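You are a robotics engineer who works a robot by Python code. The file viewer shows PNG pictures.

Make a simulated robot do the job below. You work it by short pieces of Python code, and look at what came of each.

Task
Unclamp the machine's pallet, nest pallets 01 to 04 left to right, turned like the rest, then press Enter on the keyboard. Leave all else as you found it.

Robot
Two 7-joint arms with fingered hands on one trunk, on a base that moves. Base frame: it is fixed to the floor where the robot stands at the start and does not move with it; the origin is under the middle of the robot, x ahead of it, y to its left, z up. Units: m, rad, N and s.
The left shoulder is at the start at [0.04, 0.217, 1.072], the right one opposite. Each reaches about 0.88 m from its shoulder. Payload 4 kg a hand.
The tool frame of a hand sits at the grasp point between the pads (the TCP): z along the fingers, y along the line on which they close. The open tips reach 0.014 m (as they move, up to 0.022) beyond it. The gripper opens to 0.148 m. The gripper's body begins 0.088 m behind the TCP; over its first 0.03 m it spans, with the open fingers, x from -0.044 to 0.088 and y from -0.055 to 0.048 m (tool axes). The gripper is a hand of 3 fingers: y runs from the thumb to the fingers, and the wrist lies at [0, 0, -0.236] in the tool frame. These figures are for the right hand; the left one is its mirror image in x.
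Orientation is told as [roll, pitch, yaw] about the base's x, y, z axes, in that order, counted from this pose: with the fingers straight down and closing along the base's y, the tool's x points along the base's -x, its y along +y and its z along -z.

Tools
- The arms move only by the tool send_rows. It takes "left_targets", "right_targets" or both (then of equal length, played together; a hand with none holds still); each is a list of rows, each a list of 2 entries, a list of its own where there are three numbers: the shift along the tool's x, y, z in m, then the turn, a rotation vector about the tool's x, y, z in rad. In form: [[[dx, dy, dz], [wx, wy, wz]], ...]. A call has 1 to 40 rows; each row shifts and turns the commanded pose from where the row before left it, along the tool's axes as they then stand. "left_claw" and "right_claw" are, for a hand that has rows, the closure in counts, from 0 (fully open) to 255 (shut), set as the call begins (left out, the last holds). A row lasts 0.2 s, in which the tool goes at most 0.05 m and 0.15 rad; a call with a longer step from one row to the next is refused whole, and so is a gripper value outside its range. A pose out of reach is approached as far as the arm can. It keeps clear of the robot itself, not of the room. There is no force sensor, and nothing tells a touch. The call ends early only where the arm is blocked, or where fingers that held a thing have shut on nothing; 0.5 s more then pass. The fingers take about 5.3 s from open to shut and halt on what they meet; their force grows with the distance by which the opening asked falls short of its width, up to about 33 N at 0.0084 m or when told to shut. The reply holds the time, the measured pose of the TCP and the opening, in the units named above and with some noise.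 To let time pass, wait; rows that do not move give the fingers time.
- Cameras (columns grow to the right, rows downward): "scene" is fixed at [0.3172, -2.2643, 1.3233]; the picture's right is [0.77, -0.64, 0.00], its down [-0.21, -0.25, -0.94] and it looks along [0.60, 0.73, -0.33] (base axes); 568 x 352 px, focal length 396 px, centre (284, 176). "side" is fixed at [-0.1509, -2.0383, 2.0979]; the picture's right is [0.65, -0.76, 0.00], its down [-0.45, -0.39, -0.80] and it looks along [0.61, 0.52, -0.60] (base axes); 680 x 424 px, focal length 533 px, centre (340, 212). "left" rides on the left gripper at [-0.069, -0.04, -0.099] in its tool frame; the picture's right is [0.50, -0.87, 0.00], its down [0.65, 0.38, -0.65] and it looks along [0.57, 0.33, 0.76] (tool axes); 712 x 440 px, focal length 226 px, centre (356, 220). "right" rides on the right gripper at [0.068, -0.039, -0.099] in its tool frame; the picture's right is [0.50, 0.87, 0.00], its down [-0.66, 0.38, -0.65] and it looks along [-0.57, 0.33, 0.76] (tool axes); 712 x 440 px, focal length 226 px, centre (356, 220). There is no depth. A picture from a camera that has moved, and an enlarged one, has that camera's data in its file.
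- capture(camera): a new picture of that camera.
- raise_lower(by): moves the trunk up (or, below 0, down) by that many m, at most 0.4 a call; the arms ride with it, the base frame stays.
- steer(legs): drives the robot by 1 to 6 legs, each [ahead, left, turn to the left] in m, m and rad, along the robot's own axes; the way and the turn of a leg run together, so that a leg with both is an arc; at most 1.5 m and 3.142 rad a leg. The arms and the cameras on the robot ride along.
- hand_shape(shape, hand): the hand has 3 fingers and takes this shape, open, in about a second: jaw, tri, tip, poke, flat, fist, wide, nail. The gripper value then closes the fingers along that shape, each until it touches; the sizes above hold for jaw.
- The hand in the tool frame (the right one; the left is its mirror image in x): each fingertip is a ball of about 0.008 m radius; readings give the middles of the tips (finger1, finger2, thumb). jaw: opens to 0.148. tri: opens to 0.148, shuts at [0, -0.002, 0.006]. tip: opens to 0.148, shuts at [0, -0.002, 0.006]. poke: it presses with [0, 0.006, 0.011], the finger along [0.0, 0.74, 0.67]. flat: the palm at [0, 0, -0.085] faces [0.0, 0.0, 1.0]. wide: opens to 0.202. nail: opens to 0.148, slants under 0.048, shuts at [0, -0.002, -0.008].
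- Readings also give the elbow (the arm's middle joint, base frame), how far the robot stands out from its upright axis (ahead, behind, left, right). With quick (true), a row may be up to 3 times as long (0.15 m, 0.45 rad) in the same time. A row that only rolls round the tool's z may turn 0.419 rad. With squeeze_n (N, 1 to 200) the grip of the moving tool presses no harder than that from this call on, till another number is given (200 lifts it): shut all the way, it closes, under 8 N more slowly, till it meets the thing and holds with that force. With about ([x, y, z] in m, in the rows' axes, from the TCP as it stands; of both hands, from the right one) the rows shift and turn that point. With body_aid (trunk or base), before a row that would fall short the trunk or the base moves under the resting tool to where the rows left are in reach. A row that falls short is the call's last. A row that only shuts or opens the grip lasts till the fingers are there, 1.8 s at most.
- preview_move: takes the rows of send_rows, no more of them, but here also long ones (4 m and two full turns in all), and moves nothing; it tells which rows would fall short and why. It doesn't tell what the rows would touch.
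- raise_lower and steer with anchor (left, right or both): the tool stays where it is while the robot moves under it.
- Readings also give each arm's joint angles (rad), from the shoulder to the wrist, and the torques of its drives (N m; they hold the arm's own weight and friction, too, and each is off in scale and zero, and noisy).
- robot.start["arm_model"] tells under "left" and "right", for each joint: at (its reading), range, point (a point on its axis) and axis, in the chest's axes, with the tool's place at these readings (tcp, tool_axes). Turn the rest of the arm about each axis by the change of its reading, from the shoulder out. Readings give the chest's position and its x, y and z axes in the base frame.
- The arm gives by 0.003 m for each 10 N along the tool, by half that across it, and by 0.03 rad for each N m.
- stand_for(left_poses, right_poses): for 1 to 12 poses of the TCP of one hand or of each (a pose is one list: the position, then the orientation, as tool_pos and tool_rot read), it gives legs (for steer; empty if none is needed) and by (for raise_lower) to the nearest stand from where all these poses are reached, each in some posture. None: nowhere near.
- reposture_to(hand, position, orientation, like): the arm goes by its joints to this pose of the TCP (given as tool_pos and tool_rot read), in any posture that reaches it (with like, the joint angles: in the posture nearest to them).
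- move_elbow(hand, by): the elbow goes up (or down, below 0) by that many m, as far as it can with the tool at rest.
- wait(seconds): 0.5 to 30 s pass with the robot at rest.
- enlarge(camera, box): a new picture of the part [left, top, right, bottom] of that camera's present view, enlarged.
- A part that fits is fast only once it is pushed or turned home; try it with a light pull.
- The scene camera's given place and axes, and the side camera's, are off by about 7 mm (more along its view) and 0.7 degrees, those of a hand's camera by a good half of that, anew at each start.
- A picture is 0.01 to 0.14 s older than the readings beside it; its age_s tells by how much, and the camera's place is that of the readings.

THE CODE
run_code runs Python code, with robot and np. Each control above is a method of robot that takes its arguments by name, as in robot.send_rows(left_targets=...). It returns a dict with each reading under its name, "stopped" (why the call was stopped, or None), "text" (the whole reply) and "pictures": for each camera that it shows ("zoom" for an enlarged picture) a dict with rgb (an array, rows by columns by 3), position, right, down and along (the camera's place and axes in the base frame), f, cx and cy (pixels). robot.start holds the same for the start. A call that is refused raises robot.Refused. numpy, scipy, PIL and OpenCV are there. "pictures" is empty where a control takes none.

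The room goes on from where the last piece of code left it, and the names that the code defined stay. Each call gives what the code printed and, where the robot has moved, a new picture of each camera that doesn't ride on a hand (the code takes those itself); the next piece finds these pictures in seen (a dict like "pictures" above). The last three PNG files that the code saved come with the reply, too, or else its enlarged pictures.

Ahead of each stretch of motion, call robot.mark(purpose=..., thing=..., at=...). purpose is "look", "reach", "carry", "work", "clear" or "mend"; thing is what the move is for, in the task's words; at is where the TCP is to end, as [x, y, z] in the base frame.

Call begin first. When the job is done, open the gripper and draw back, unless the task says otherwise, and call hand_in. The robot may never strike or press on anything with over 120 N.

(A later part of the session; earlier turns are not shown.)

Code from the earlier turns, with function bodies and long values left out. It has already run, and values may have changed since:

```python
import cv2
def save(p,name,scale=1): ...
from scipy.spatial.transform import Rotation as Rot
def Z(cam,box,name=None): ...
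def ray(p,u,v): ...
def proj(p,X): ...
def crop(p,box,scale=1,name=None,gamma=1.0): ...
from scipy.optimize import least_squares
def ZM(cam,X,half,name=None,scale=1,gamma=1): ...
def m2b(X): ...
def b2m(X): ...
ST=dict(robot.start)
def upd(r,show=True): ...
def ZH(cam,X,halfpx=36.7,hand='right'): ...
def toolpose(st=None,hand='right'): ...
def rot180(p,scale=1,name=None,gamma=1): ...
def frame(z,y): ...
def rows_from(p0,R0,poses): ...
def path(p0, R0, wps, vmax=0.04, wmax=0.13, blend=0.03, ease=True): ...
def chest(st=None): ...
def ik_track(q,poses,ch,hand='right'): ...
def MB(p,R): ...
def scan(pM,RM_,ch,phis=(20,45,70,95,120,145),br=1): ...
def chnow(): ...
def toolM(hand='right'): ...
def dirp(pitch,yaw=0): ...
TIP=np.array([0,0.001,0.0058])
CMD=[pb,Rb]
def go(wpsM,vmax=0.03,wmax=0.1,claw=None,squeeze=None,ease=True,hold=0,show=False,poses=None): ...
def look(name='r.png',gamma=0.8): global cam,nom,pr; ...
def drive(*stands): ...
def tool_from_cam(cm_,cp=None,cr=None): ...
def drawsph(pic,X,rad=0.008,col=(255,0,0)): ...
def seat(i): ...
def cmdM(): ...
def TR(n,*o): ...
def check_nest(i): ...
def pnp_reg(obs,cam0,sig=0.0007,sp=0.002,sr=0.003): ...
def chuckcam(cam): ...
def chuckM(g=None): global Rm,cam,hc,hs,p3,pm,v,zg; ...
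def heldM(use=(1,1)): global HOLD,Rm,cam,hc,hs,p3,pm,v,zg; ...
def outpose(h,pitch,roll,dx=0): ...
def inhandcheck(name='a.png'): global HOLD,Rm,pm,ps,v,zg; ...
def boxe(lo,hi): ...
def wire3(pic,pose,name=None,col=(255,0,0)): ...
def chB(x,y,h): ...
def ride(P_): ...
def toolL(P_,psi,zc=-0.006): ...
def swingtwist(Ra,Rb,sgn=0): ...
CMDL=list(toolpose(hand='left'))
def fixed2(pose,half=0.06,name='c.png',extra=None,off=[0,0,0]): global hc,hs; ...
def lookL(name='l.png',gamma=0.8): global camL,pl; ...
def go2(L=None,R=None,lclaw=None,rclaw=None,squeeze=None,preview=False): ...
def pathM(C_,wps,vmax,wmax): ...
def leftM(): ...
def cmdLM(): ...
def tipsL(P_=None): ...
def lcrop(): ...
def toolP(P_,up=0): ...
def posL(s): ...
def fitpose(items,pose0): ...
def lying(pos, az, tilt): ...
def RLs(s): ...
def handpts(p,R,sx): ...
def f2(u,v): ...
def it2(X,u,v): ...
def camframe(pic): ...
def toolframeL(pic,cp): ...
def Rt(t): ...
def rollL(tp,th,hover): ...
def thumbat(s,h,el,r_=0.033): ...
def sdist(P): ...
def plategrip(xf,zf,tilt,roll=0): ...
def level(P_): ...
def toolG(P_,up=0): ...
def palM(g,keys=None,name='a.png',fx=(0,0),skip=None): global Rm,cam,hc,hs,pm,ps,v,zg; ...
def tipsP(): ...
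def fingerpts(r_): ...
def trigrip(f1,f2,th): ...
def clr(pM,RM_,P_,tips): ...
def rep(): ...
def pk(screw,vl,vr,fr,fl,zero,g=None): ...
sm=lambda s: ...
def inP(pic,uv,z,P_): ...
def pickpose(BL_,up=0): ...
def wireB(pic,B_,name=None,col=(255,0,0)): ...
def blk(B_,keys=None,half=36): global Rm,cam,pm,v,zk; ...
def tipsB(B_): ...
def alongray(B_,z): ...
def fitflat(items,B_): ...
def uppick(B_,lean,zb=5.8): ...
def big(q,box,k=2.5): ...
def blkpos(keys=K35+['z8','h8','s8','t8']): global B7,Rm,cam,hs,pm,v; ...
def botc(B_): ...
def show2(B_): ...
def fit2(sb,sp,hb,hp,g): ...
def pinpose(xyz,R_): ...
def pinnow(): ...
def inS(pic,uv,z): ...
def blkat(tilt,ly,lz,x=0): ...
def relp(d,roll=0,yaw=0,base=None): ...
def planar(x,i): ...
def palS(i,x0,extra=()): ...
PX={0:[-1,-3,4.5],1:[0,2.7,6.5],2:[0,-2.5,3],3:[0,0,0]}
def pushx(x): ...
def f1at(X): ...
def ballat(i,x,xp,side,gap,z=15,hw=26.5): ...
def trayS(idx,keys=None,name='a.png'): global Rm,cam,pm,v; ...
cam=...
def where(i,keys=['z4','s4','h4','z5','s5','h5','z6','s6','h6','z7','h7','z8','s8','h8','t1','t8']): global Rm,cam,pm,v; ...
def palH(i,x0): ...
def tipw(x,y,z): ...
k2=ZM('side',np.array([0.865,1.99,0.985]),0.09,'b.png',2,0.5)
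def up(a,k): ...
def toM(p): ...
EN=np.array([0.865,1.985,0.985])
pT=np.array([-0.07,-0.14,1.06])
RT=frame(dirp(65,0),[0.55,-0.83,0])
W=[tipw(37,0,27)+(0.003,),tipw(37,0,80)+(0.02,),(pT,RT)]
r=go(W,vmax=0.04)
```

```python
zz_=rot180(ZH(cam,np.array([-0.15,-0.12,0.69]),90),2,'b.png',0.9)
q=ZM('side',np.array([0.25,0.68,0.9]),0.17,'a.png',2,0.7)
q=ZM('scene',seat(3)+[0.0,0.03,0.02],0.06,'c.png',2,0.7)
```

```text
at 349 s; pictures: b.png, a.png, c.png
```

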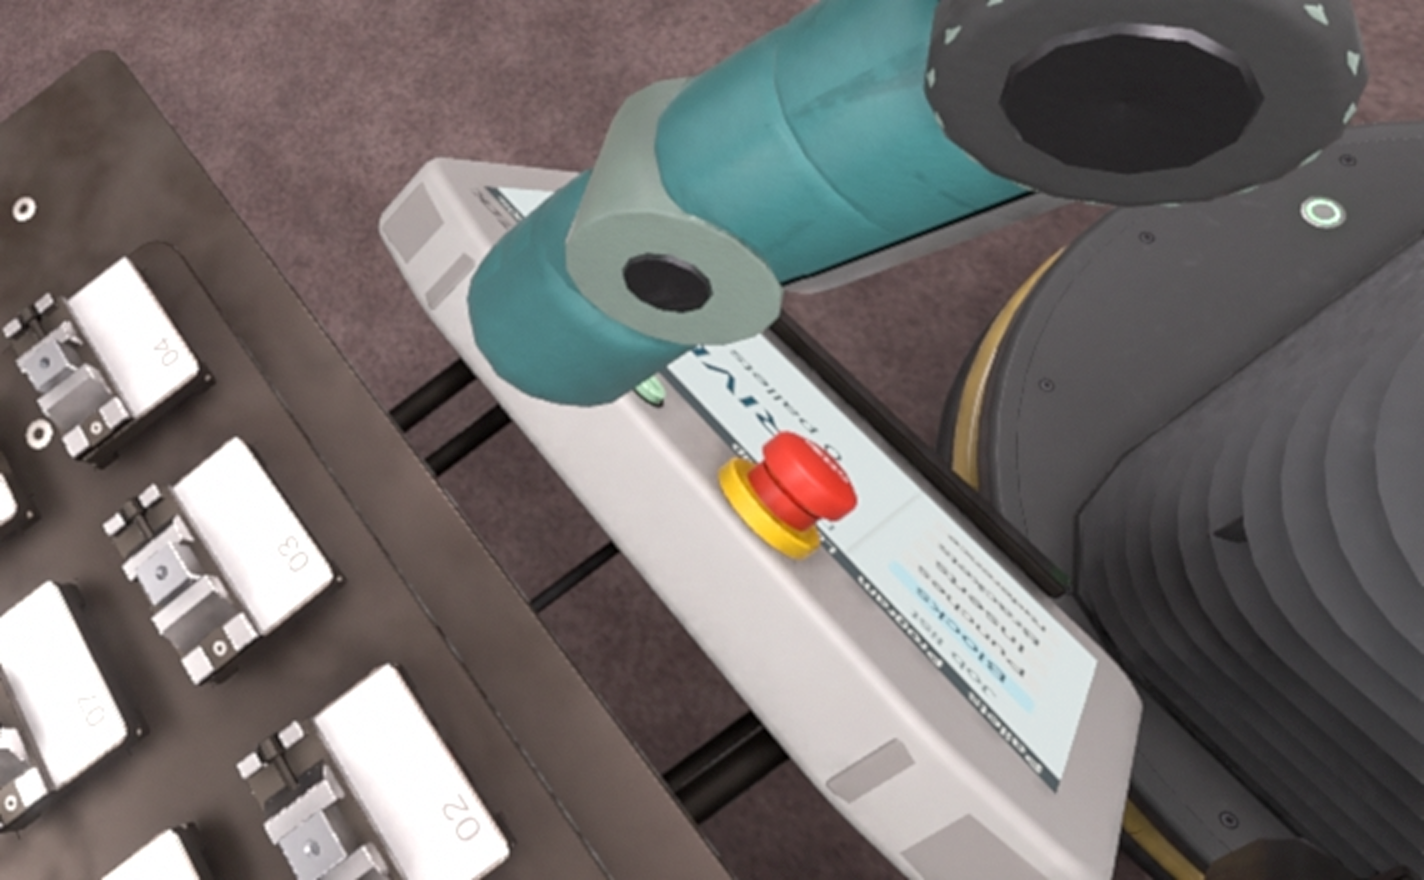

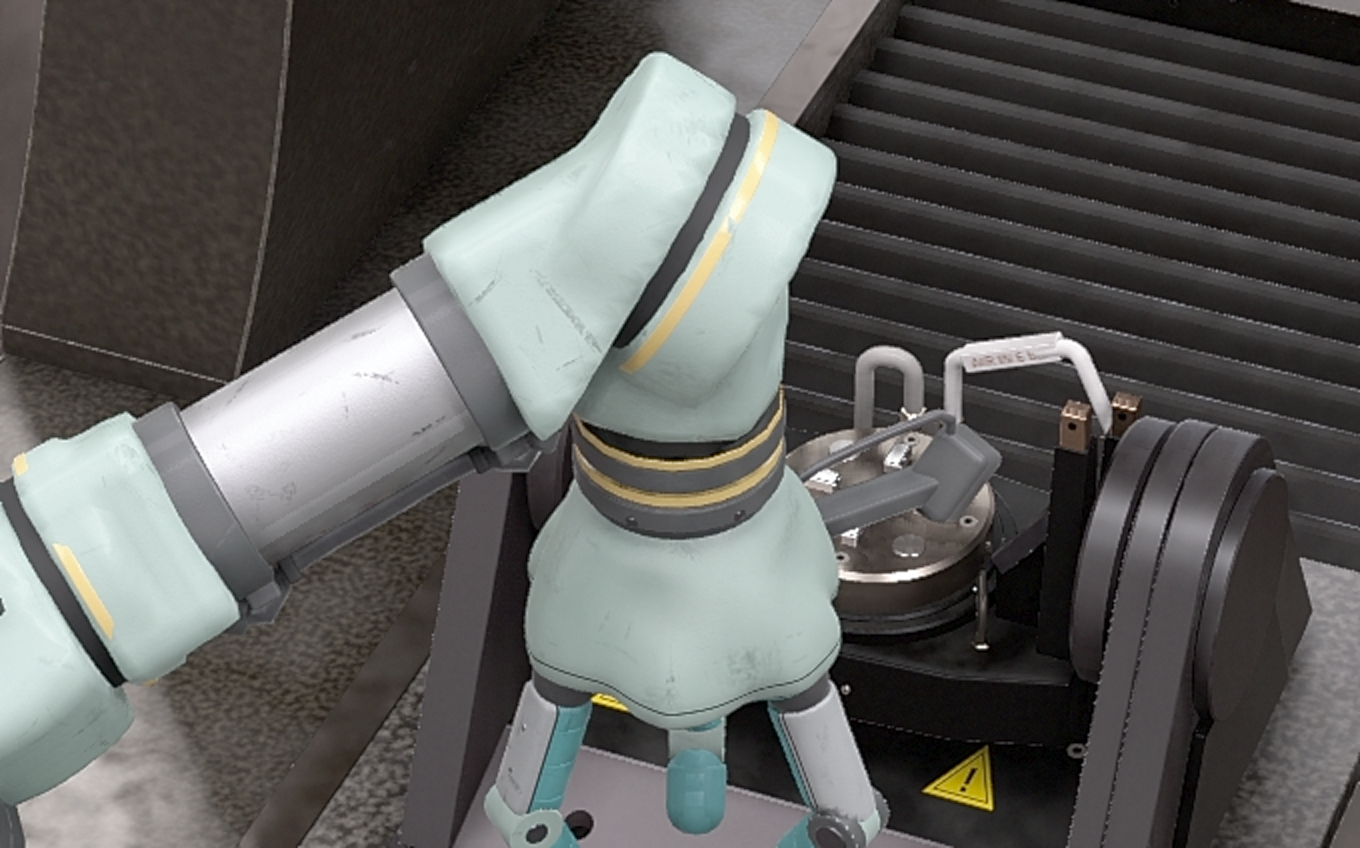

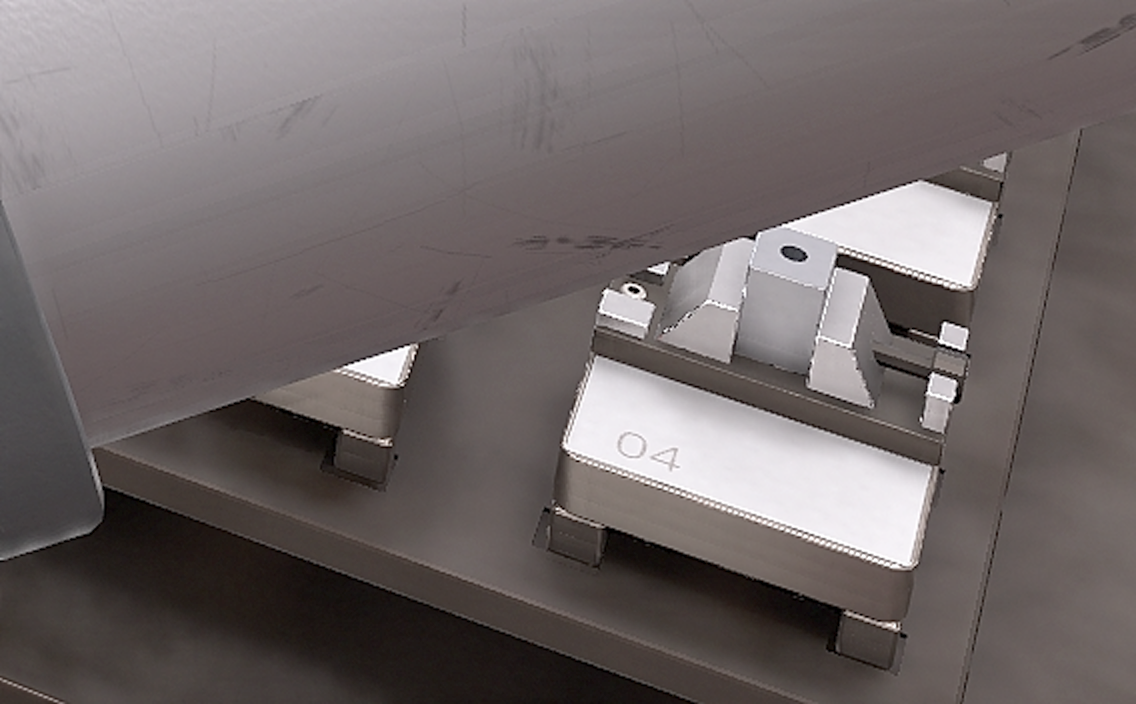

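```python
robot.mark(purpose='reach',thing='Enter on the keyboard',at=list(map(float,m2b([0.596,2.08,1.06]))))
r=drive((-0.58,1.5,0),(0.045,2.08,30))
print(r['text'])
CMD[:]=toolpose(); CMDL[:]=toolpose(hand='left')
print(toolM(),chnow())
v=look('b.png')
```

```text
t: 360.6
left_tool_pos: [0.2015, 0.7404, 1.0972]
left_tool_rot: [0.0, 0.002, 0.708]
left_finger_gap: 0.0367
left_shape: jaw
left_fingertips: [[-0.0222, 0.0129, 0.0061], [0.022, 0.0135, 0.0055], [-0.0008, -0.0267, 0.0058]]
left_joint angles: [2.419, 1.042, -1.854, 1.792, -2.023, 2.482, -1.936]
left_joint torques: [9.77, -7.29, 7.83, -3.05, 0.02, -0.09, 0.1]
left_elbow: [-0.0495, 0.6846, 1.2241]
right_tool_pos: [0.7474, 0.3951, 1.0642]
right_tool_rot: [0.234, 0.372, -1.676]
right_finger_gap: 0.0734
right_shape: jaw
right_fingertips: [[0.0393, 0.0218, 0.0058], [-0.0385, 0.0227, 0.0063], [-0.0001, -0.0452, 0.0055]]
right_joint angles: [2.227, 1.014, -1.682, 2.068, 2.33, -1.927, 2.709]
right_joint torques: [10.88, -7.0, 5.31, -2.92, -0.27, 0.08, -0.03]
right_elbow: [0.7662, 0.0603, 1.2023]
trunk travel left (down, up): [-0.243, 0.263]
robot x, y, heading: [0.2318, 0.2185, 0.887]
stands out: [0.522, 0.276, 0.59, 0.579]
chest position: [0.2351, 0.2185, 1.073]
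chest axes: [[0.6317, 0.7752, -0.0028], [-0.7752, 0.6317, 0.0004], [0.0021, 0.002, 1.0]]
base M [0.0153 2.1032 0.7945] tool-cmd [ 1.5377 -5.5002 -1.0727] [0.0018 0.0014 0.    ]
t: 360.6
left_tool_pos: [0.2015, 0.7404, 1.0972]
left_tool_rot: [0.0, 0.002, 0.708]
left_finger_gap: 0.0367
left_shape: jaw
left_fingertips: [[-0.0222, 0.0129, 0.0061], [0.022, 0.0135, 0.0055], [-0.0008, -0.0267, 0.0058]]
left_joint angles: [2.419, 1.042, -1.854, 1.792, -2.023, 2.482, -1.936]
left_joint torques: [9.77, -7.29, 7.83, -3.05, 0.02, -0.09, 0.1]
left_elbow: [-0.0495, 0.6846, 1.2241]
right_tool_pos: [0.7474, 0.3951, 1.0642]
right_tool_rot: [0.234, 0.372, -1.676]
right_finger_gap: 0.0734
right_shape: jaw
right_fingertips: [[0.0393, 0.0218, 0.0058], [-0.0385, 0.0227, 0.0063], [-0.0001, -0.0452, 0.0055]]
right_joint angles: [2.227, 1.014, -1.682, 2.068, 2.33, -1.927, 2.709]
right_joint torques: [10.88, -7.0, 5.31, -2.92, -0.27, 0.08, -0.03]
right_elbow: [0.7662, 0.0603, 1.2023]
trunk travel left (down, up): [-0.243, 0.263]
robot x, y, heading: [0.2318, 0.2185, 0.887]
stands out: [0.522, 0.276, 0.59, 0.579]
chest position: [0.2351, 0.2185, 1.073]
chest axes: [[0.6317, 0.7752, -0.0028], [-0.7752, 0.6317, 0.0004], [0.0021, 0.002, 1.0]]
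(array([0.5621, 2.1037, 1.0598]), array([[ 0.3918,  0.847 ,  0.3593],
       [ 0.8451, -0.4857,  0.2235],
       [ 0.3638,  0.2161, -0.9061]])) (array([0.0184, 2.1021, 1.0685]), array([[ 0.8482, -0.5296,  0.0024],
       [ 0.5296,  0.8482,  0.0009],
       [-0.0024,  0.0005,  1.    ]]))
nom-cmd mm [-1.6  1.5  1.8] [0.0004 0.002  0.0001]
at 361 s; pictures: scene, side, b.png
```

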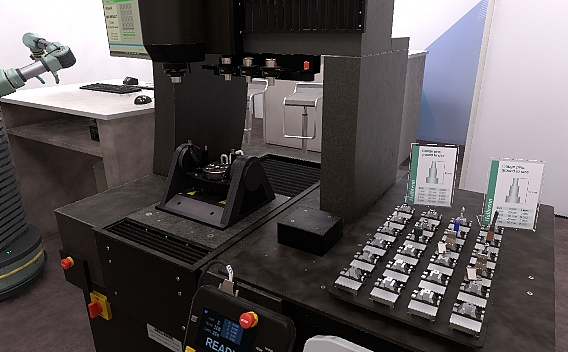

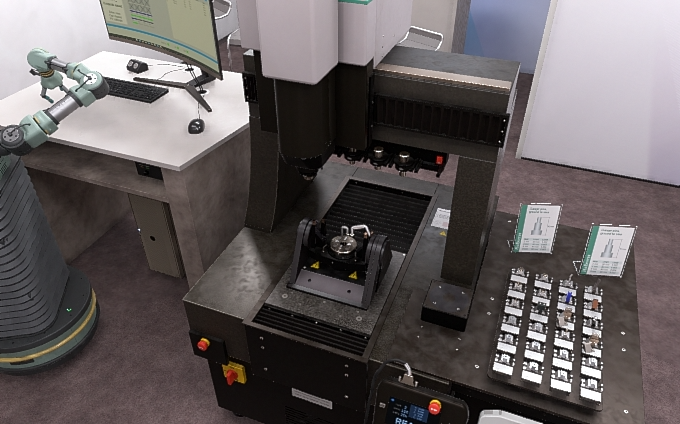

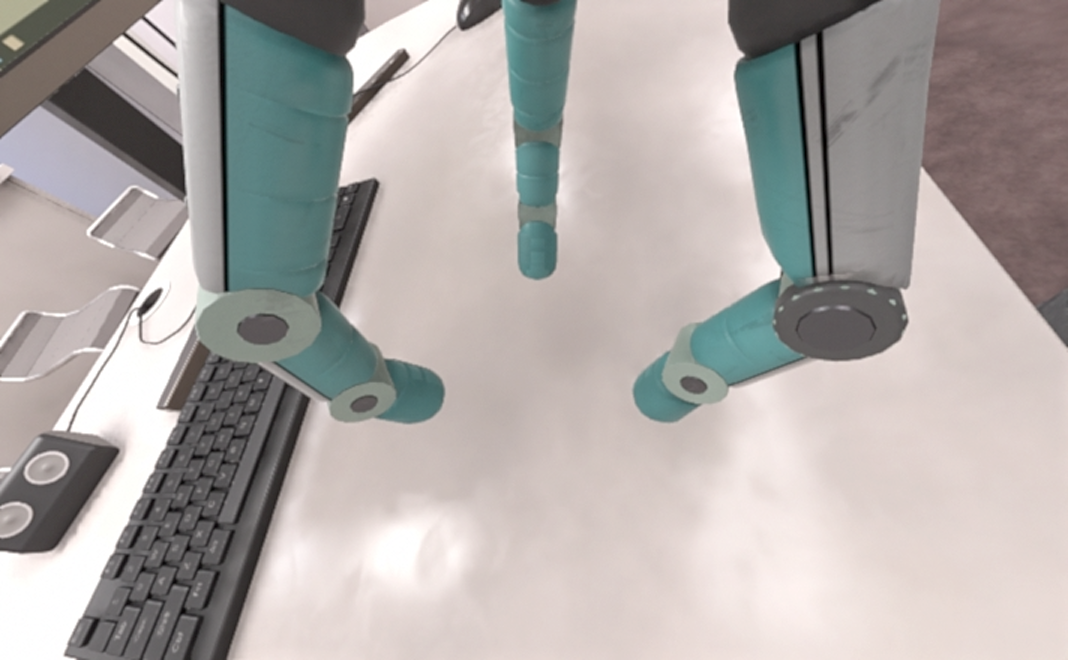

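```python
mz=crop(Z('scene',[90,0,180,58]),[0,0,568,352],2,'c.png',1.0)
h1=rot180(ZH(cam,np.array([0.87,2.13,0.985]),110),2,'a.png',0.55)
sc=ZM('scene',np.array([0.87,2.02,0.985]),0.15,'b.png',2,0.5)
cam_1=cam
for pitch in (60,65,70,75):
    R_=frame(dirp(pitch,5),[0.17,-0.98,0]);print(pitch)
    scan(EN+[0,0,0.008],R_,chnow(),phis=(70,),br=-1)
```

```text
60
   70 ('0.47', [1.77, 0.89, -1.46, 0.97, 1.76, -1.68, 2.54], [0.51, 1.84, 1.12], '0.598')
65
   70 ('0.55', [1.79, 0.81, -1.47, 0.78, 1.86, -1.76, 2.46], [0.52, 1.87, 1.13], '0.618')
70
   70 ('0.46', [1.81, 0.69, -1.49, 0.49, 1.93, -1.82, 2.32], [0.52, 1.91, 1.14], '0.639')
75
   70 None
at 361 s; pictures: c.png, a.png, b.png
```

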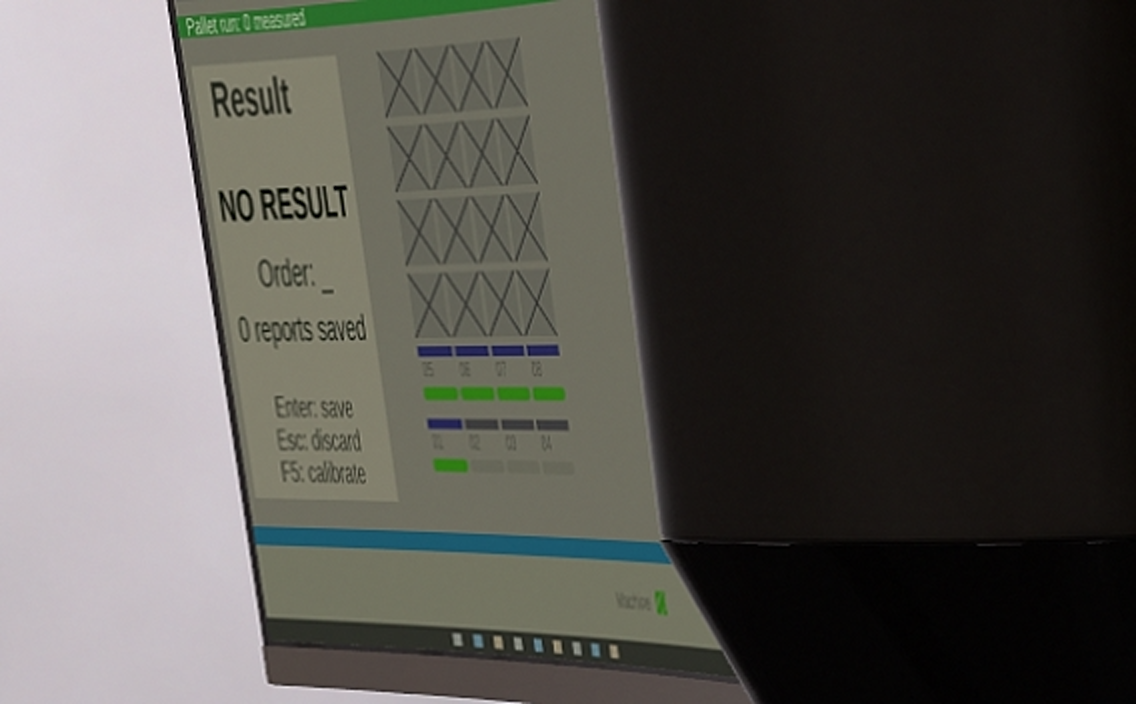

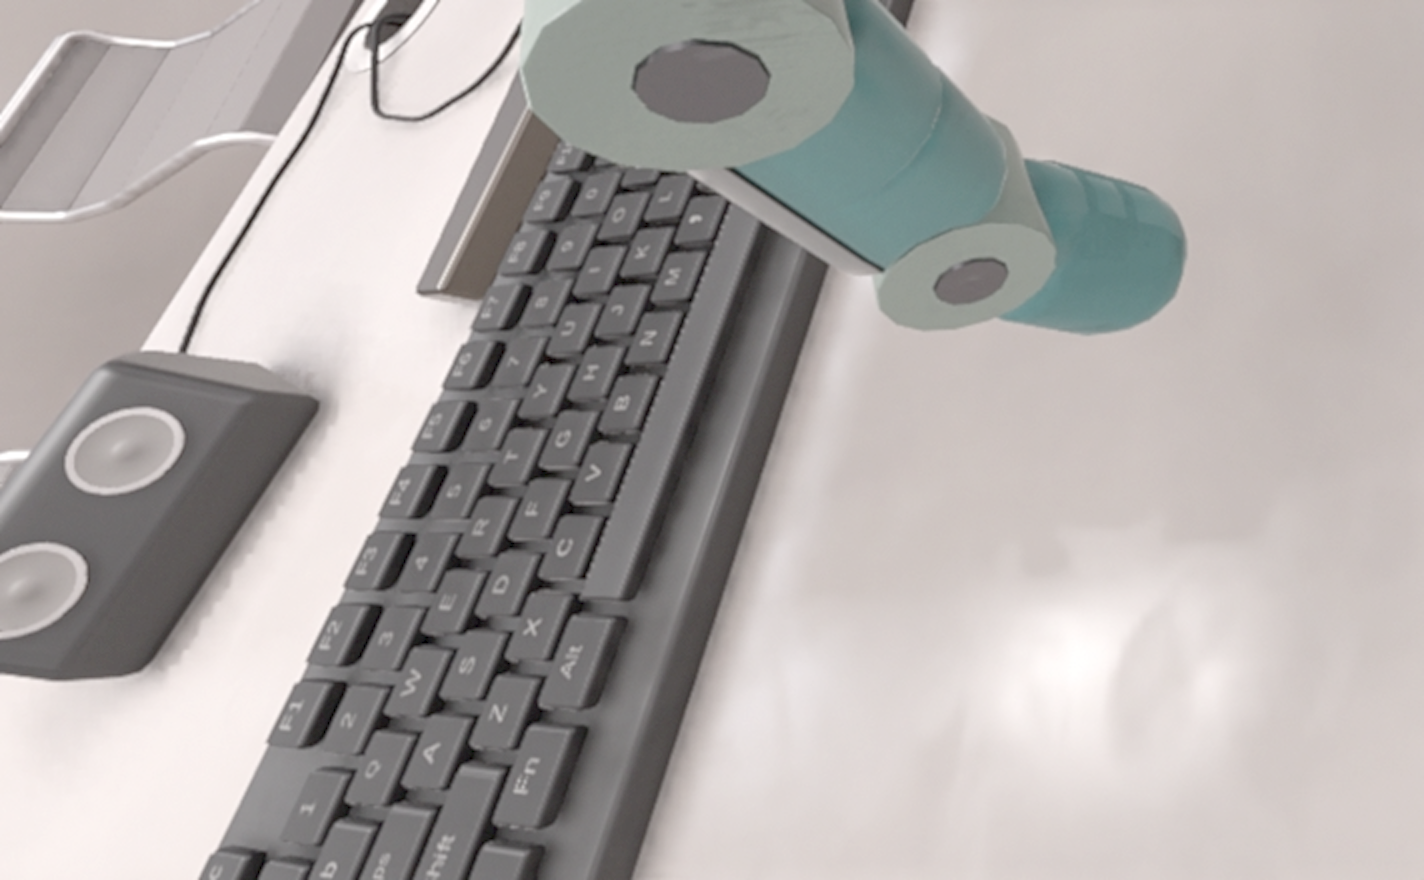

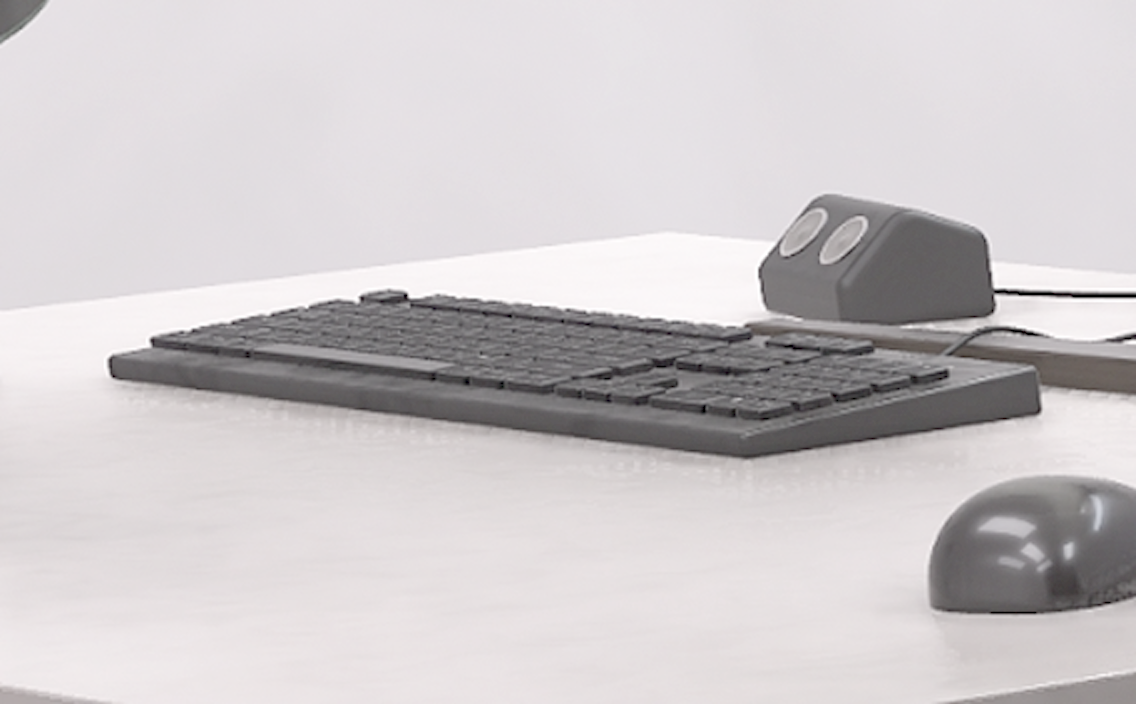

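```python
KEYS={}
for r_,s_,c0_ in ((2,'1234567890-=',1.5),(1,'QWERTYUIOP[]',2.0),(0,"ASDFGHJKL;'",2.25),(-1,'ZXCVBNM,./',2.75)):
    for i,ch_ in enumerate(s_): KEYS[ch_]=(c0_+i,r_)
KEYS.update({'Enter':(13.875,0),'Shift':(13.625,-1),'#':(14.25,1),'Back':(14,2)})
def kp(k,px,py): return np.array([KEYS[k][1]*px,-(KEYS[k][0]-13.875)*py,0])
P1=dict(A=(431,753),S=(466,665),D=(501,585),F=(532,509),G=(563,439),H=(591,373),J=(617,310),K=(643,251),L=(666,196),Z=(499,712),X=(533,626),C=(564,547),V=(593,472),B=(622,403),N=(648,338),M=(673,277),Q=(372,769),W=(411,682),E=(448,601),R=(481,527),T=(513,456),Y=(542,390),U=(568,328),O=(618,215));P1.update({'2':(348,720),'3':(385,638),'4':(421,564),'5':(454,491),'6':(485,424)})
PS=dict(F=(84,304),G=(156,316),H=(226,329),J=(296,343),K=(366,357),L=(436,371),Enter=(697,424),V=(60,350),B=(128,363),N=(199,376),M=(270,391),E=(58,246),R=(128,259),T=(199,273),Y=(270,286),U=(339,300),O=(480,328),P=(551,342),Shift=(620,461),Back=(823,346));PS.update({'3':(84,201),'4':(154,215),'5':(223,228),'6':(293,241),'8':(432,269),'0':(574,296)})
def kres(x,pic,PP,d=np.zeros(3)):
    R_=Rot.from_rotvec(x[3:6]).as_matrix()
    return np.concatenate([proj(pic,x[:3]+d+R_@kp(k,x[6],x[7]))[0]-uv for k,uv in PP.items()])
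s=least_squares(lambda x:np.r_[kres(x,h1,P1),kres(x,k2,PS,x[8:11]),x[8:11]/0.01],np.r_[EN,0,-0.1,0,0.019,0.019,0,0,0],x_scale=0.01)
print(s.x.round(5).tolist(),np.sqrt((s.fun**2).mean()));KB=s.x.copy()
print(TIP)
```

```text
[0.86631, 1.98405, 0.9865, 0.00051, -0.07045, -0.01735, 0.01912, 0.01911, -0.0017, 0.00108, -0.00052] 0.7197961166540905
[0.     0.001  0.0058]
at 361 s; pictures: none, as the robot has not moved
```

```python
EN=KB[:3].copy();RK=Rot.from_rotvec(KB[3:6]).as_matrix()
RE=frame(dirp(66,0),[0.0,-1,0])
def tipat(X): return np.array(X)-RE@TIP,RE
W=[(np.array([0.80,2.0,1.05]),RE),tipat(EN+[-0.002,0,0.008+0.028])+(0.02,)]
robot.mark(purpose='reach',thing='Enter on the keyboard',at=list(map(float,m2b(W[-1][0]))))
ps=path(CMD[0],CMD[1],[MB(w[0],w[1])+tuple(w[2:]) for w in W+[tipat(EN+[0,0,0.002])]],0.035,0.1)
o=ik_track(np.array(ST['right_joint angles']),ps,chest())
for k in (len(ps)//2,-3,-1): print(o[k][0].round(2),round(o[k][1],3),o[k][2].round(2))
pv=robot.preview_move(right_targets=rows_from(CMD[0],CMD[1],ps))['text'];print(pv)
if pv.startswith('every row') and max(a[0][6] for a in o)<2.92:
    r=upd(robot.hand_shape(shape='poke',hand='right'),False);print(r['right_fingertips'])
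    r=go(W,vmax=0.035);print(b2m(r['right_elbow']))
    v=look('b.png')
    h2=rot180(ZH(cam,EN,90),2,'a.png',0.55)
    sc=ZM('scene',EN+[0,0,0.04],0.1,'c.png',2,0.6)
```

```text
[ 2.12  0.97 -1.8   1.42  2.12 -1.9   2.92] 0.001 [0.49 1.8  1.18]
[ 1.94  0.78 -1.76  0.76  2.02 -1.74  2.63] 0.002 [0.51 1.87 1.16]
[ 1.9   0.79 -1.76  0.77  1.99 -1.68  2.61] 0.0 [0.52 1.87 1.15]
every row is in reach
right fingertips at the last pose, as now bent (base frame): [[1.113, 0.373, 1.009], [1.046, 0.35, 0.977], [1.058, 0.425, 0.993]]
at 361 s; pictures: scene, side
```

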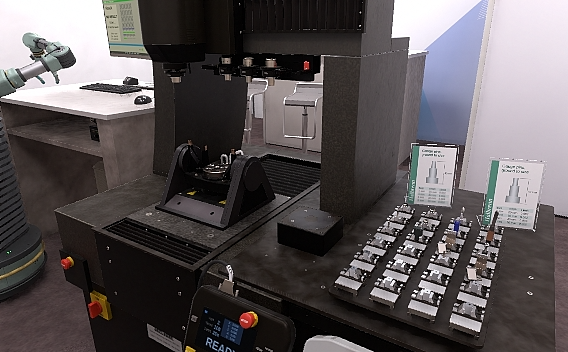

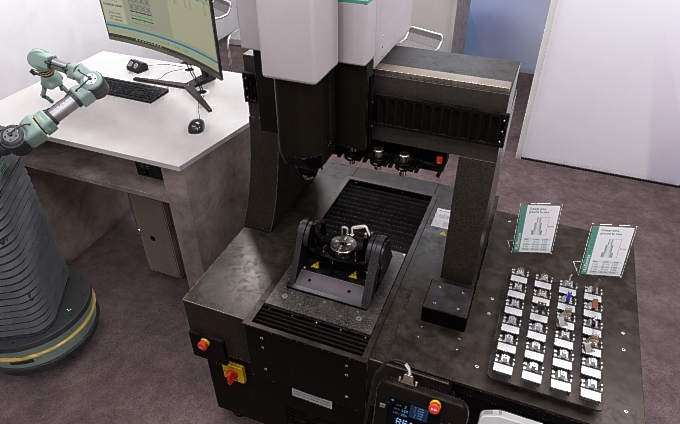

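```python
RE=frame(dirp(66,0),[0.08,-1,0])
W=[(np.array([0.80,2.0,1.05]),frame(dirp(66,5),[0.35,-0.94,0])),tipat(EN+[-0.002,0,0.008+0.028])+(0.02,)]
robot.mark(purpose='reach',thing='Enter on the keyboard',at=list(map(float,m2b(W[-1][0]))))
ps=path(CMD[0],CMD[1],[MB(w[0],w[1])+tuple(w[2:]) for w in W+[tipat(EN+[0,0,0.002])]],0.035,0.1)
o=ik_track(np.array(ST['right_joint angles']),ps,chest());print(max(a[0][6] for a in o))
if max(a[0][6] for a in o)<2.92:
    r=upd(robot.hand_shape(shape='poke',hand='right'),False);print(r['right_fingertips'])
    r=go(W,vmax=0.035);print(b2m(r['right_elbow']))
    v=look('b.png')
    h2=rot180(ZH(cam,EN,90),2,'a.png',0.55)
    sc=ZM('scene',EN+[0,0,0.04],0.1,'c.png',2,0.6)
```

```text
2.7056832191478604
[[0.0154, 0.0087, -0.0291], [-0.0152, 0.0072, -0.0292], [0.0002, 0.0039, 0.0049]]
rows 13 t 366.1 stopped None err mm [0.6 1.7 1.2] rot [-0.002  -0.0008  0.0048] q [1.946, 0.764, -1.719, 0.719, 2.018, -1.778, 2.532] gap 0.0001 tips [[0.016, 0.0101, -0.0332], [-0.0171, 0.0083, -0.0335], [0.0002, -0.0001, 0.0057]] tq [17.83, -5.22, 3.94, -0.4, 0.02, 0.15, 0.0]
[0.512  1.883  1.1686]
nom-cmd mm [0.7 3.4 1.5] [-0.0024  0.001   0.0034]
at 366 s; pictures: scene, side, b.png, a.png, c.png
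```

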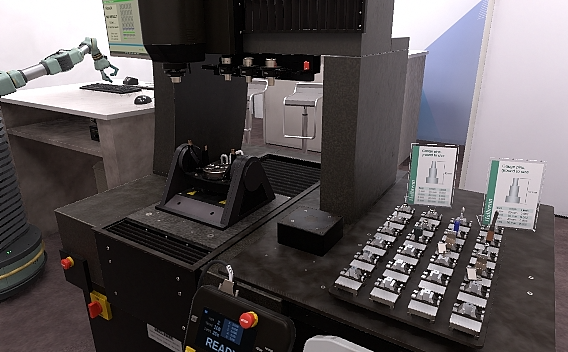

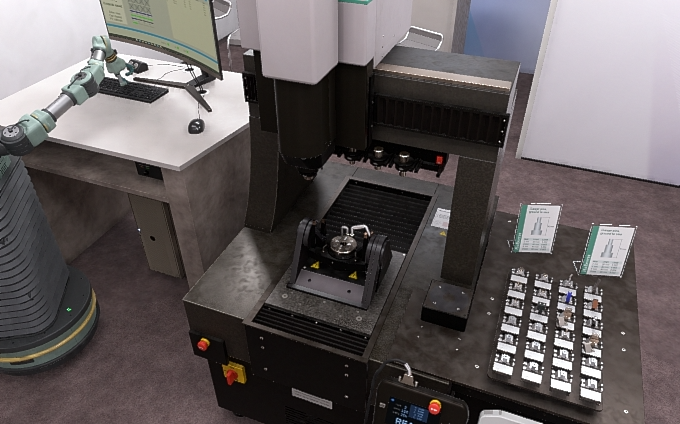

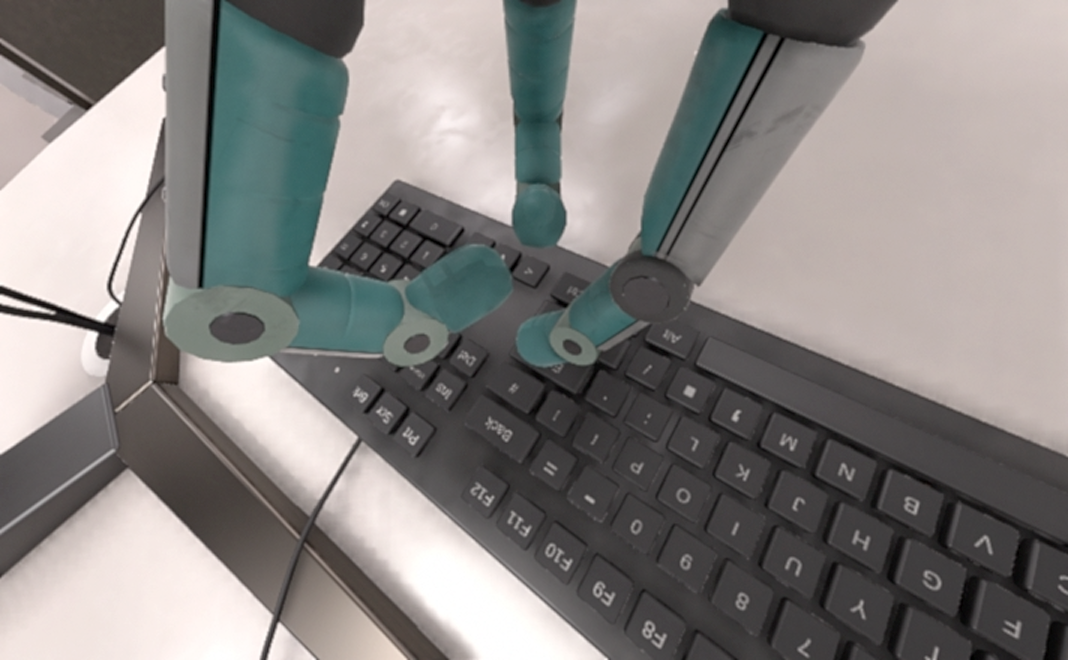

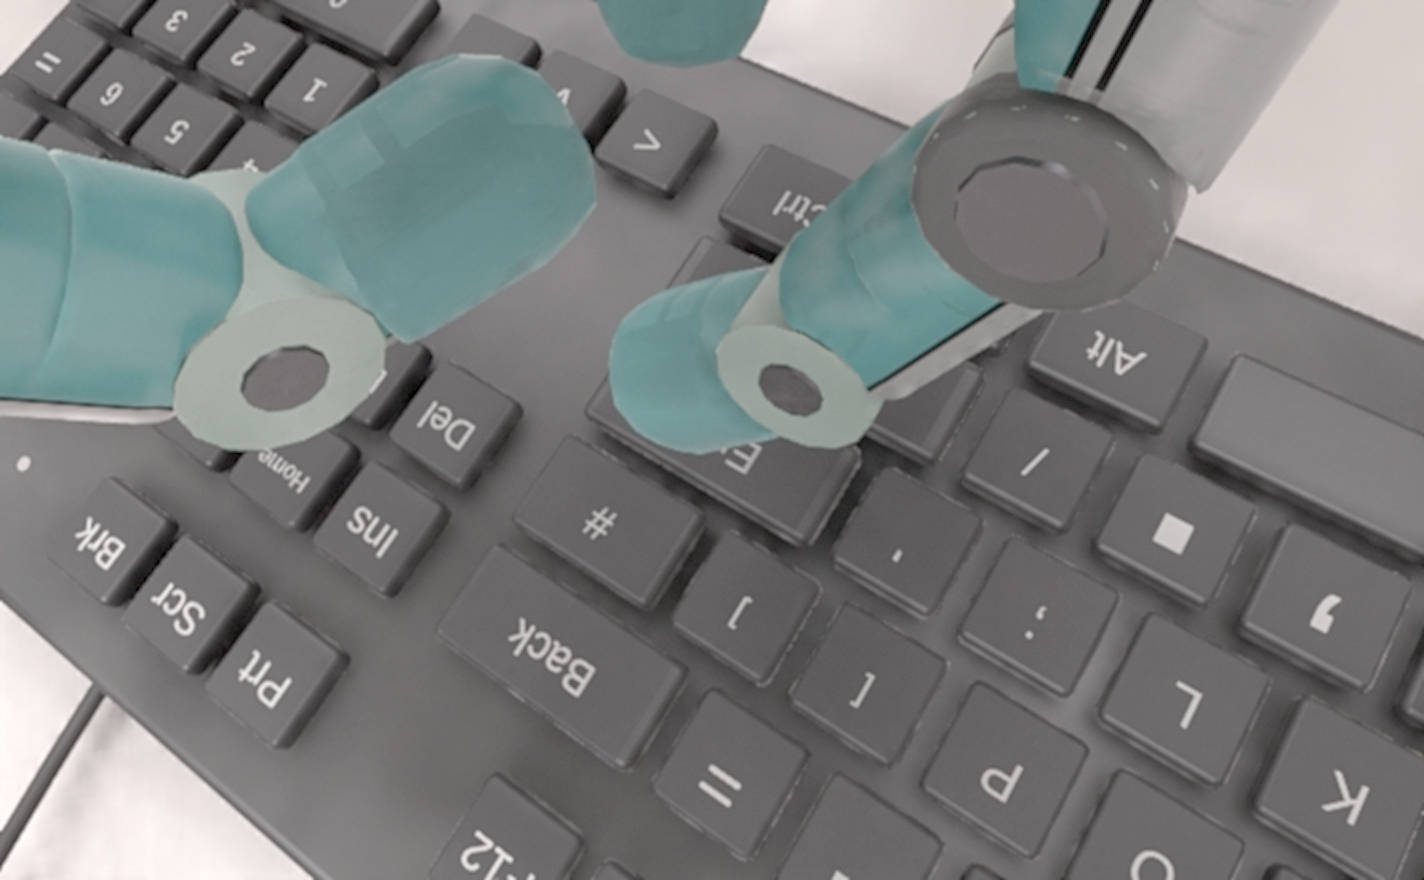

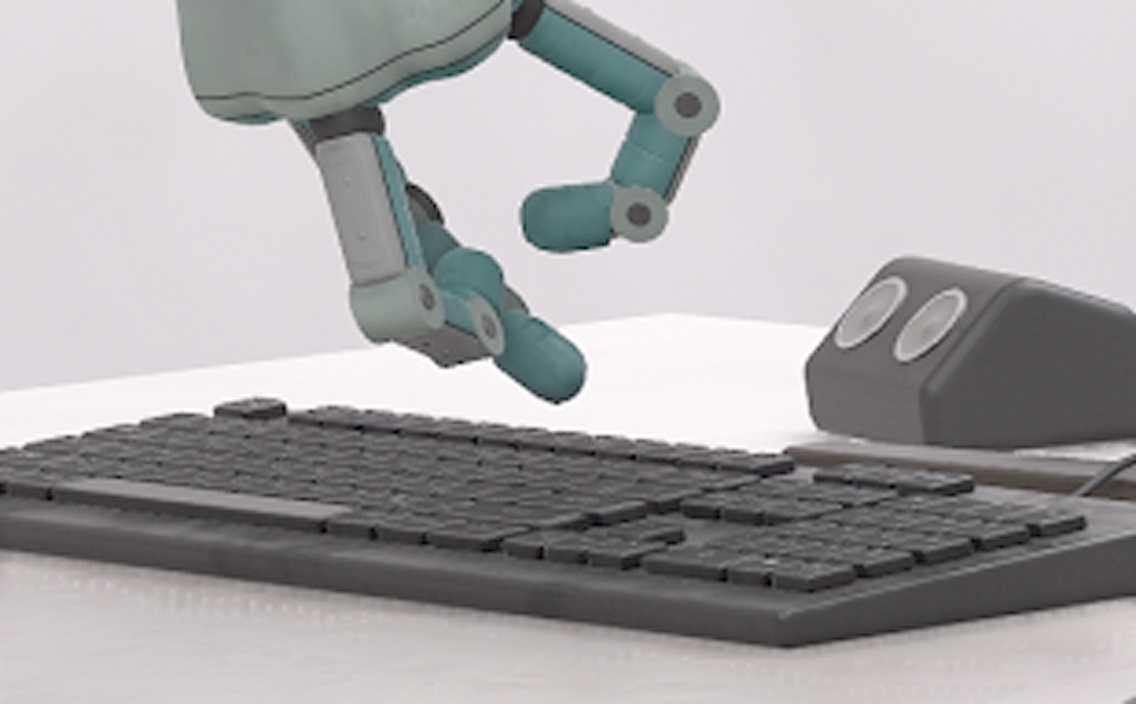

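```python
PV=dict(L=(693,443),K=(742,472),J=(796,503),H=(860,540),G=(930,580),F=(1011,627),M=(787,439),N=(845,470),B=(910,505),V=(984,545),P=(636,467),O=(683,495),U=(792,567),Y=(858,607));PV.update({'0':(636,526),'9':(685,562),'8':(741,601)})
P2={'#':(599,522),'Back':(553,657),'L':(1187,706),'K':(1345,798),'P':(1000,781),'/':(1035,461)}
s=least_squares(lambda y:np.r_[kres(np.r_[y,0.01905,0.01905],v,PV),0.5*kres(np.r_[y,0.01905,0.01905],h2,P2)],KB[:6],x_scale=0.01)
print(s.x.round(4),np.sqrt((s.fun**2).mean()));K2=s.x.copy();RK2=Rot.from_rotvec(K2[3:]).as_matrix()
def onk(pic,u,w):
    o,d=ray(pic,u,w);n=RK2[:,2];X=o+d*((K2[:3]-o)@n)/(d@n);return RK2.T@(X-K2[:3])*1000
for uv in ((805,533),(855,452),(593,403),(1150,612),(1270,675),(1216,778),(1100,706)): print(uv,onk(h2,*uv).round(1))
pm,Rm=tool_from_cam(cam);tip=pm+Rm@TIP
print('tip rel Enter legend (kb axes)',RK2.T@(tip-K2[:3])*1000,'M',(tip-K2[:3])*1000)
h3=rot180(ZH(cam,K2[:3],45),2,None,0.55)
drawsph(h3,tip)
for k,hw in (('Enter',20.4),('#',13.3),('Shift',25.2),("'",8.5)):
    c=kp(k,0.01905,0.01905)+[-0.001,0,0]
    P_=K2[:3]+(c+np.array([[8.5,hw,0],[8.5,-hw,0],[-8.5,-hw,0],[-8.5,hw,0]])/1000)@RK2.T
    cv2.polylines(h3['rgb'],[((proj(h3,P_)-.5)*16).astype(np.int32)],True,(0,255,0),1,cv2.LINE_AA,4)
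save(h3,'a.png')
sd=ZM('side',EN+[0,0,0.02],0.09,None,2,0.55)
drawsph(sd,KB[:3]+KB[8:11]+(tip-K2[:3]));save(sd,'b.png')
```

```text
[ 0.8659  1.9838  0.9866 -0.0009 -0.0585 -0.0177] 1.0444011585049047
(805, 533) [ 5.3 18.8 -0. ]
(855, 452) [-8.2 19.  -0. ]
(593, 403) [  4.6 -18.5   0. ]
(1150, 612) [-8.4 61.3 -0. ]
(1270, 675) [-8.7 76.1  0. ]
(1216, 778) [ 5.6 75.6  0. ]
(1100, 706) [ 5.2 61.1  0. ]
tip rel Enter legend (kb axes) [ 1.2844  3.7868 37.7672] M [-0.8567  3.818  37.7762]
at 366 s; pictures: a.png, b.png
```

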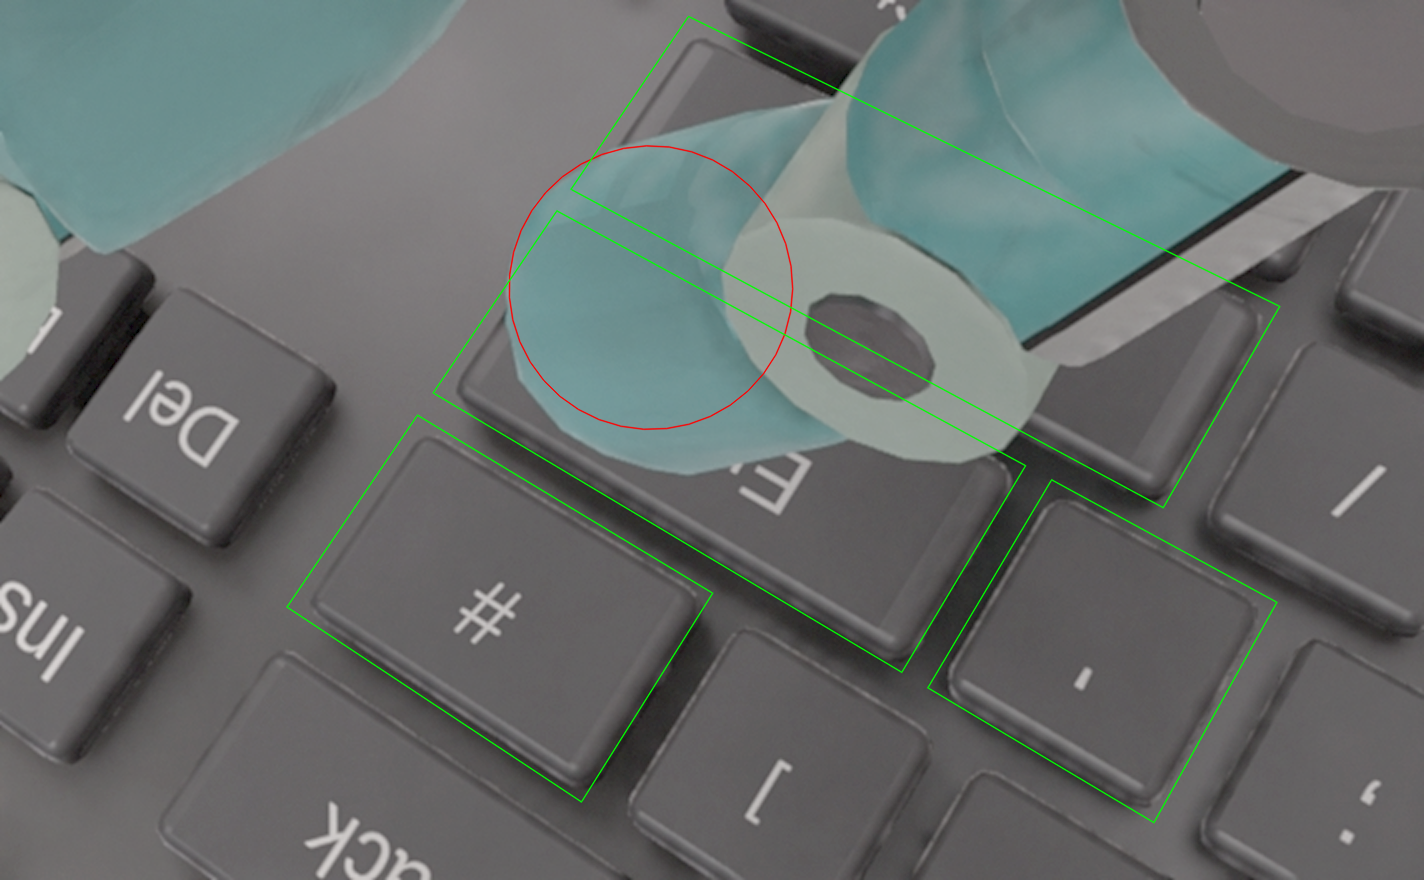

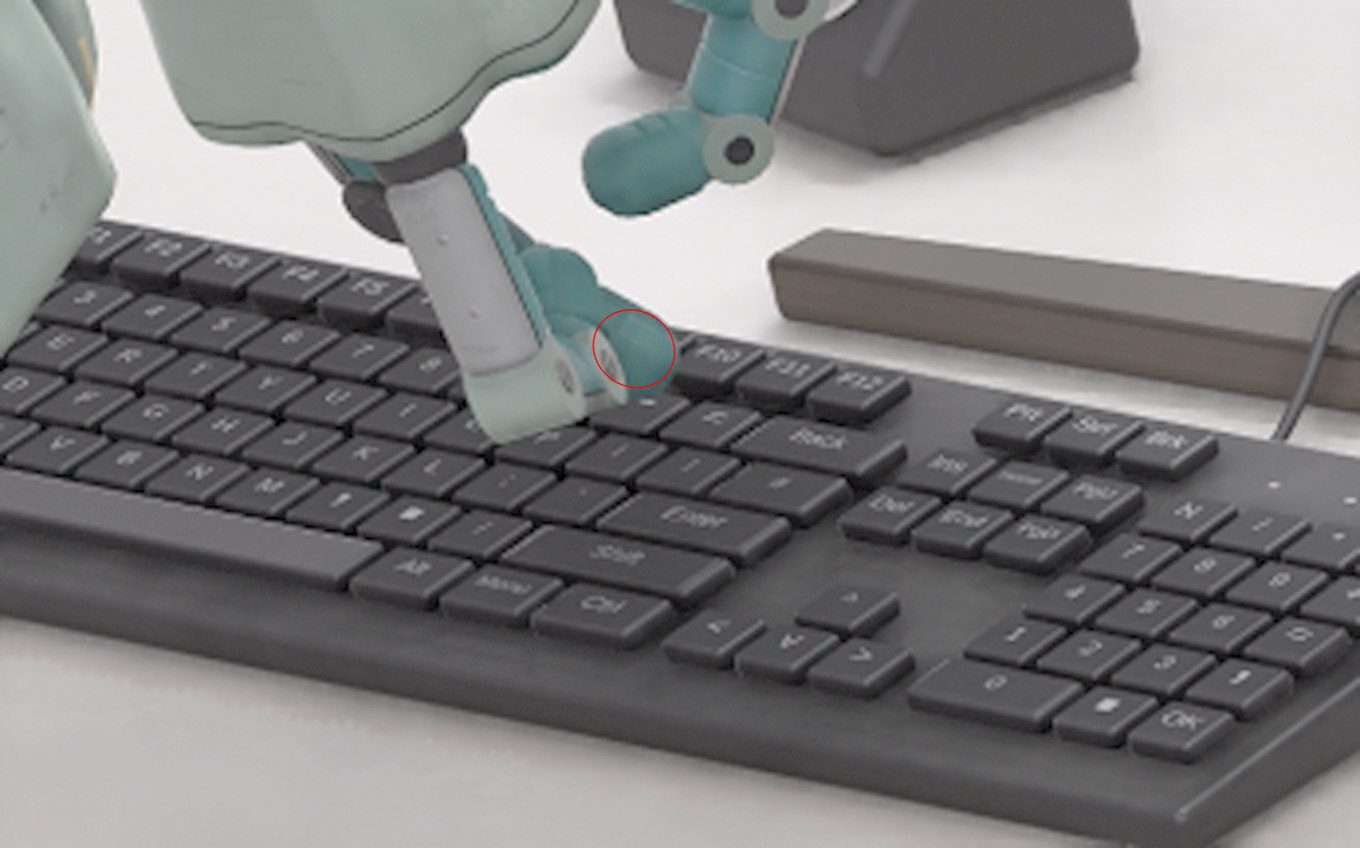

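```python
def kbgo(xyz,v_):
    d=K2[:3]+RK2@(np.array(xyz)/1000)-tip
    return (cmdM()[0]+d,RE,v_)
w=kbgo([-1.0,0,13],0.008)
robot.mark(purpose='reach',thing='Enter on the keyboard',at=list(map(float,m2b(w[0]))))
v_old=v;h_old=h2
go([w])
v=look('b.png')
def track(old,new,keys):
    # match rectified key patches between pictures
    out={}
    g=np.mgrid[-60:61,-60:61].transpose(1,2,0)*0.0002
    for k in keys:
        c=kp(k,0.01905,0.01905);P_=K2[:3]+(c+np.dstack([g,np.zeros(g.shape[:2])]).reshape(-1,3))@RK2.T
        ims=[]
        for pic in (old,new):
            uv=(proj(pic,P_)-0.5).reshape(121,121,2).astype(np.float32)
            ims.append(cv2.remap(cv2.cvtColor(np.ascontiguousarray(pic['rgb']),cv2.COLOR_RGB2GRAY),uv[...,0],uv[...,1],cv2.INTER_CUBIC))
        m=cv2.matchTemplate(ims[1],ims[0][30:91,30:91],cv2.TM_CCOEFF_NORMED);i,j=np.unravel_index(m.argmax(),m.shape)
        if m.max()>0.8: out[k]=proj(new,K2[:3]+RK2@(c+[(i-30)*0.0002,(j-30)*0.0002,0]))[0]
    return out
def kbloc():
    global tip
    PP=track(v_old,v,list('LKJHMNBPOU0987')+['#','Back','/','=',',','.'])
    s=least_squares(lambda y:kres(np.r_[y,0.01905,0.01905],v,PP),K2,x_scale=0.01,loss='soft_l1')
    R_=Rot.from_rotvec(s.x[3:]).as_matrix();pm,Rm=tool_from_cam(cam);rel=R_.T@(pm+Rm@TIP-s.x[:3])
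    print(len(PP),np.sqrt((s.fun**2).mean()).round(2),s.x.round(4),'tip rel',(rel*1000).round(2));tip=K2[:3]+RK2@rel
kbloc()
h4=rot180(ZH(cam,K2[:3],50),2,'a.png',0.55)
sc0=ZM('scene',EN+[0,0,0.01],0.09,'c.png',2,0.5)
```

```text
rows 6 t 367.6 stopped None err mm [-0.3  0.1  0.6] rot [-0.0029 -0.0008  0.0014] q [1.911, 0.819, -1.721, 0.813, 1.986, -1.731, 2.562] gap 0.0001 tips [[0.016, 0.0101, -0.0332], [-0.0171, 0.0083, -0.0335], [0.0002, -0.0001, 0.0057]] tq [17.16, -4.74, 4.42, -0.52, -0.06, 0.25, -0.03]
nom-cmd mm [0.7 0.5 0.9] [-0.0033  0.0006  0.0035]
18 0.21 [ 0.8668  1.9818  0.9869 -0.0005 -0.0608 -0.0172] tip rel [-1.8  -0.93 12.15]
at 368 s; pictures: scene, side, b.png, a.png, c.png
```

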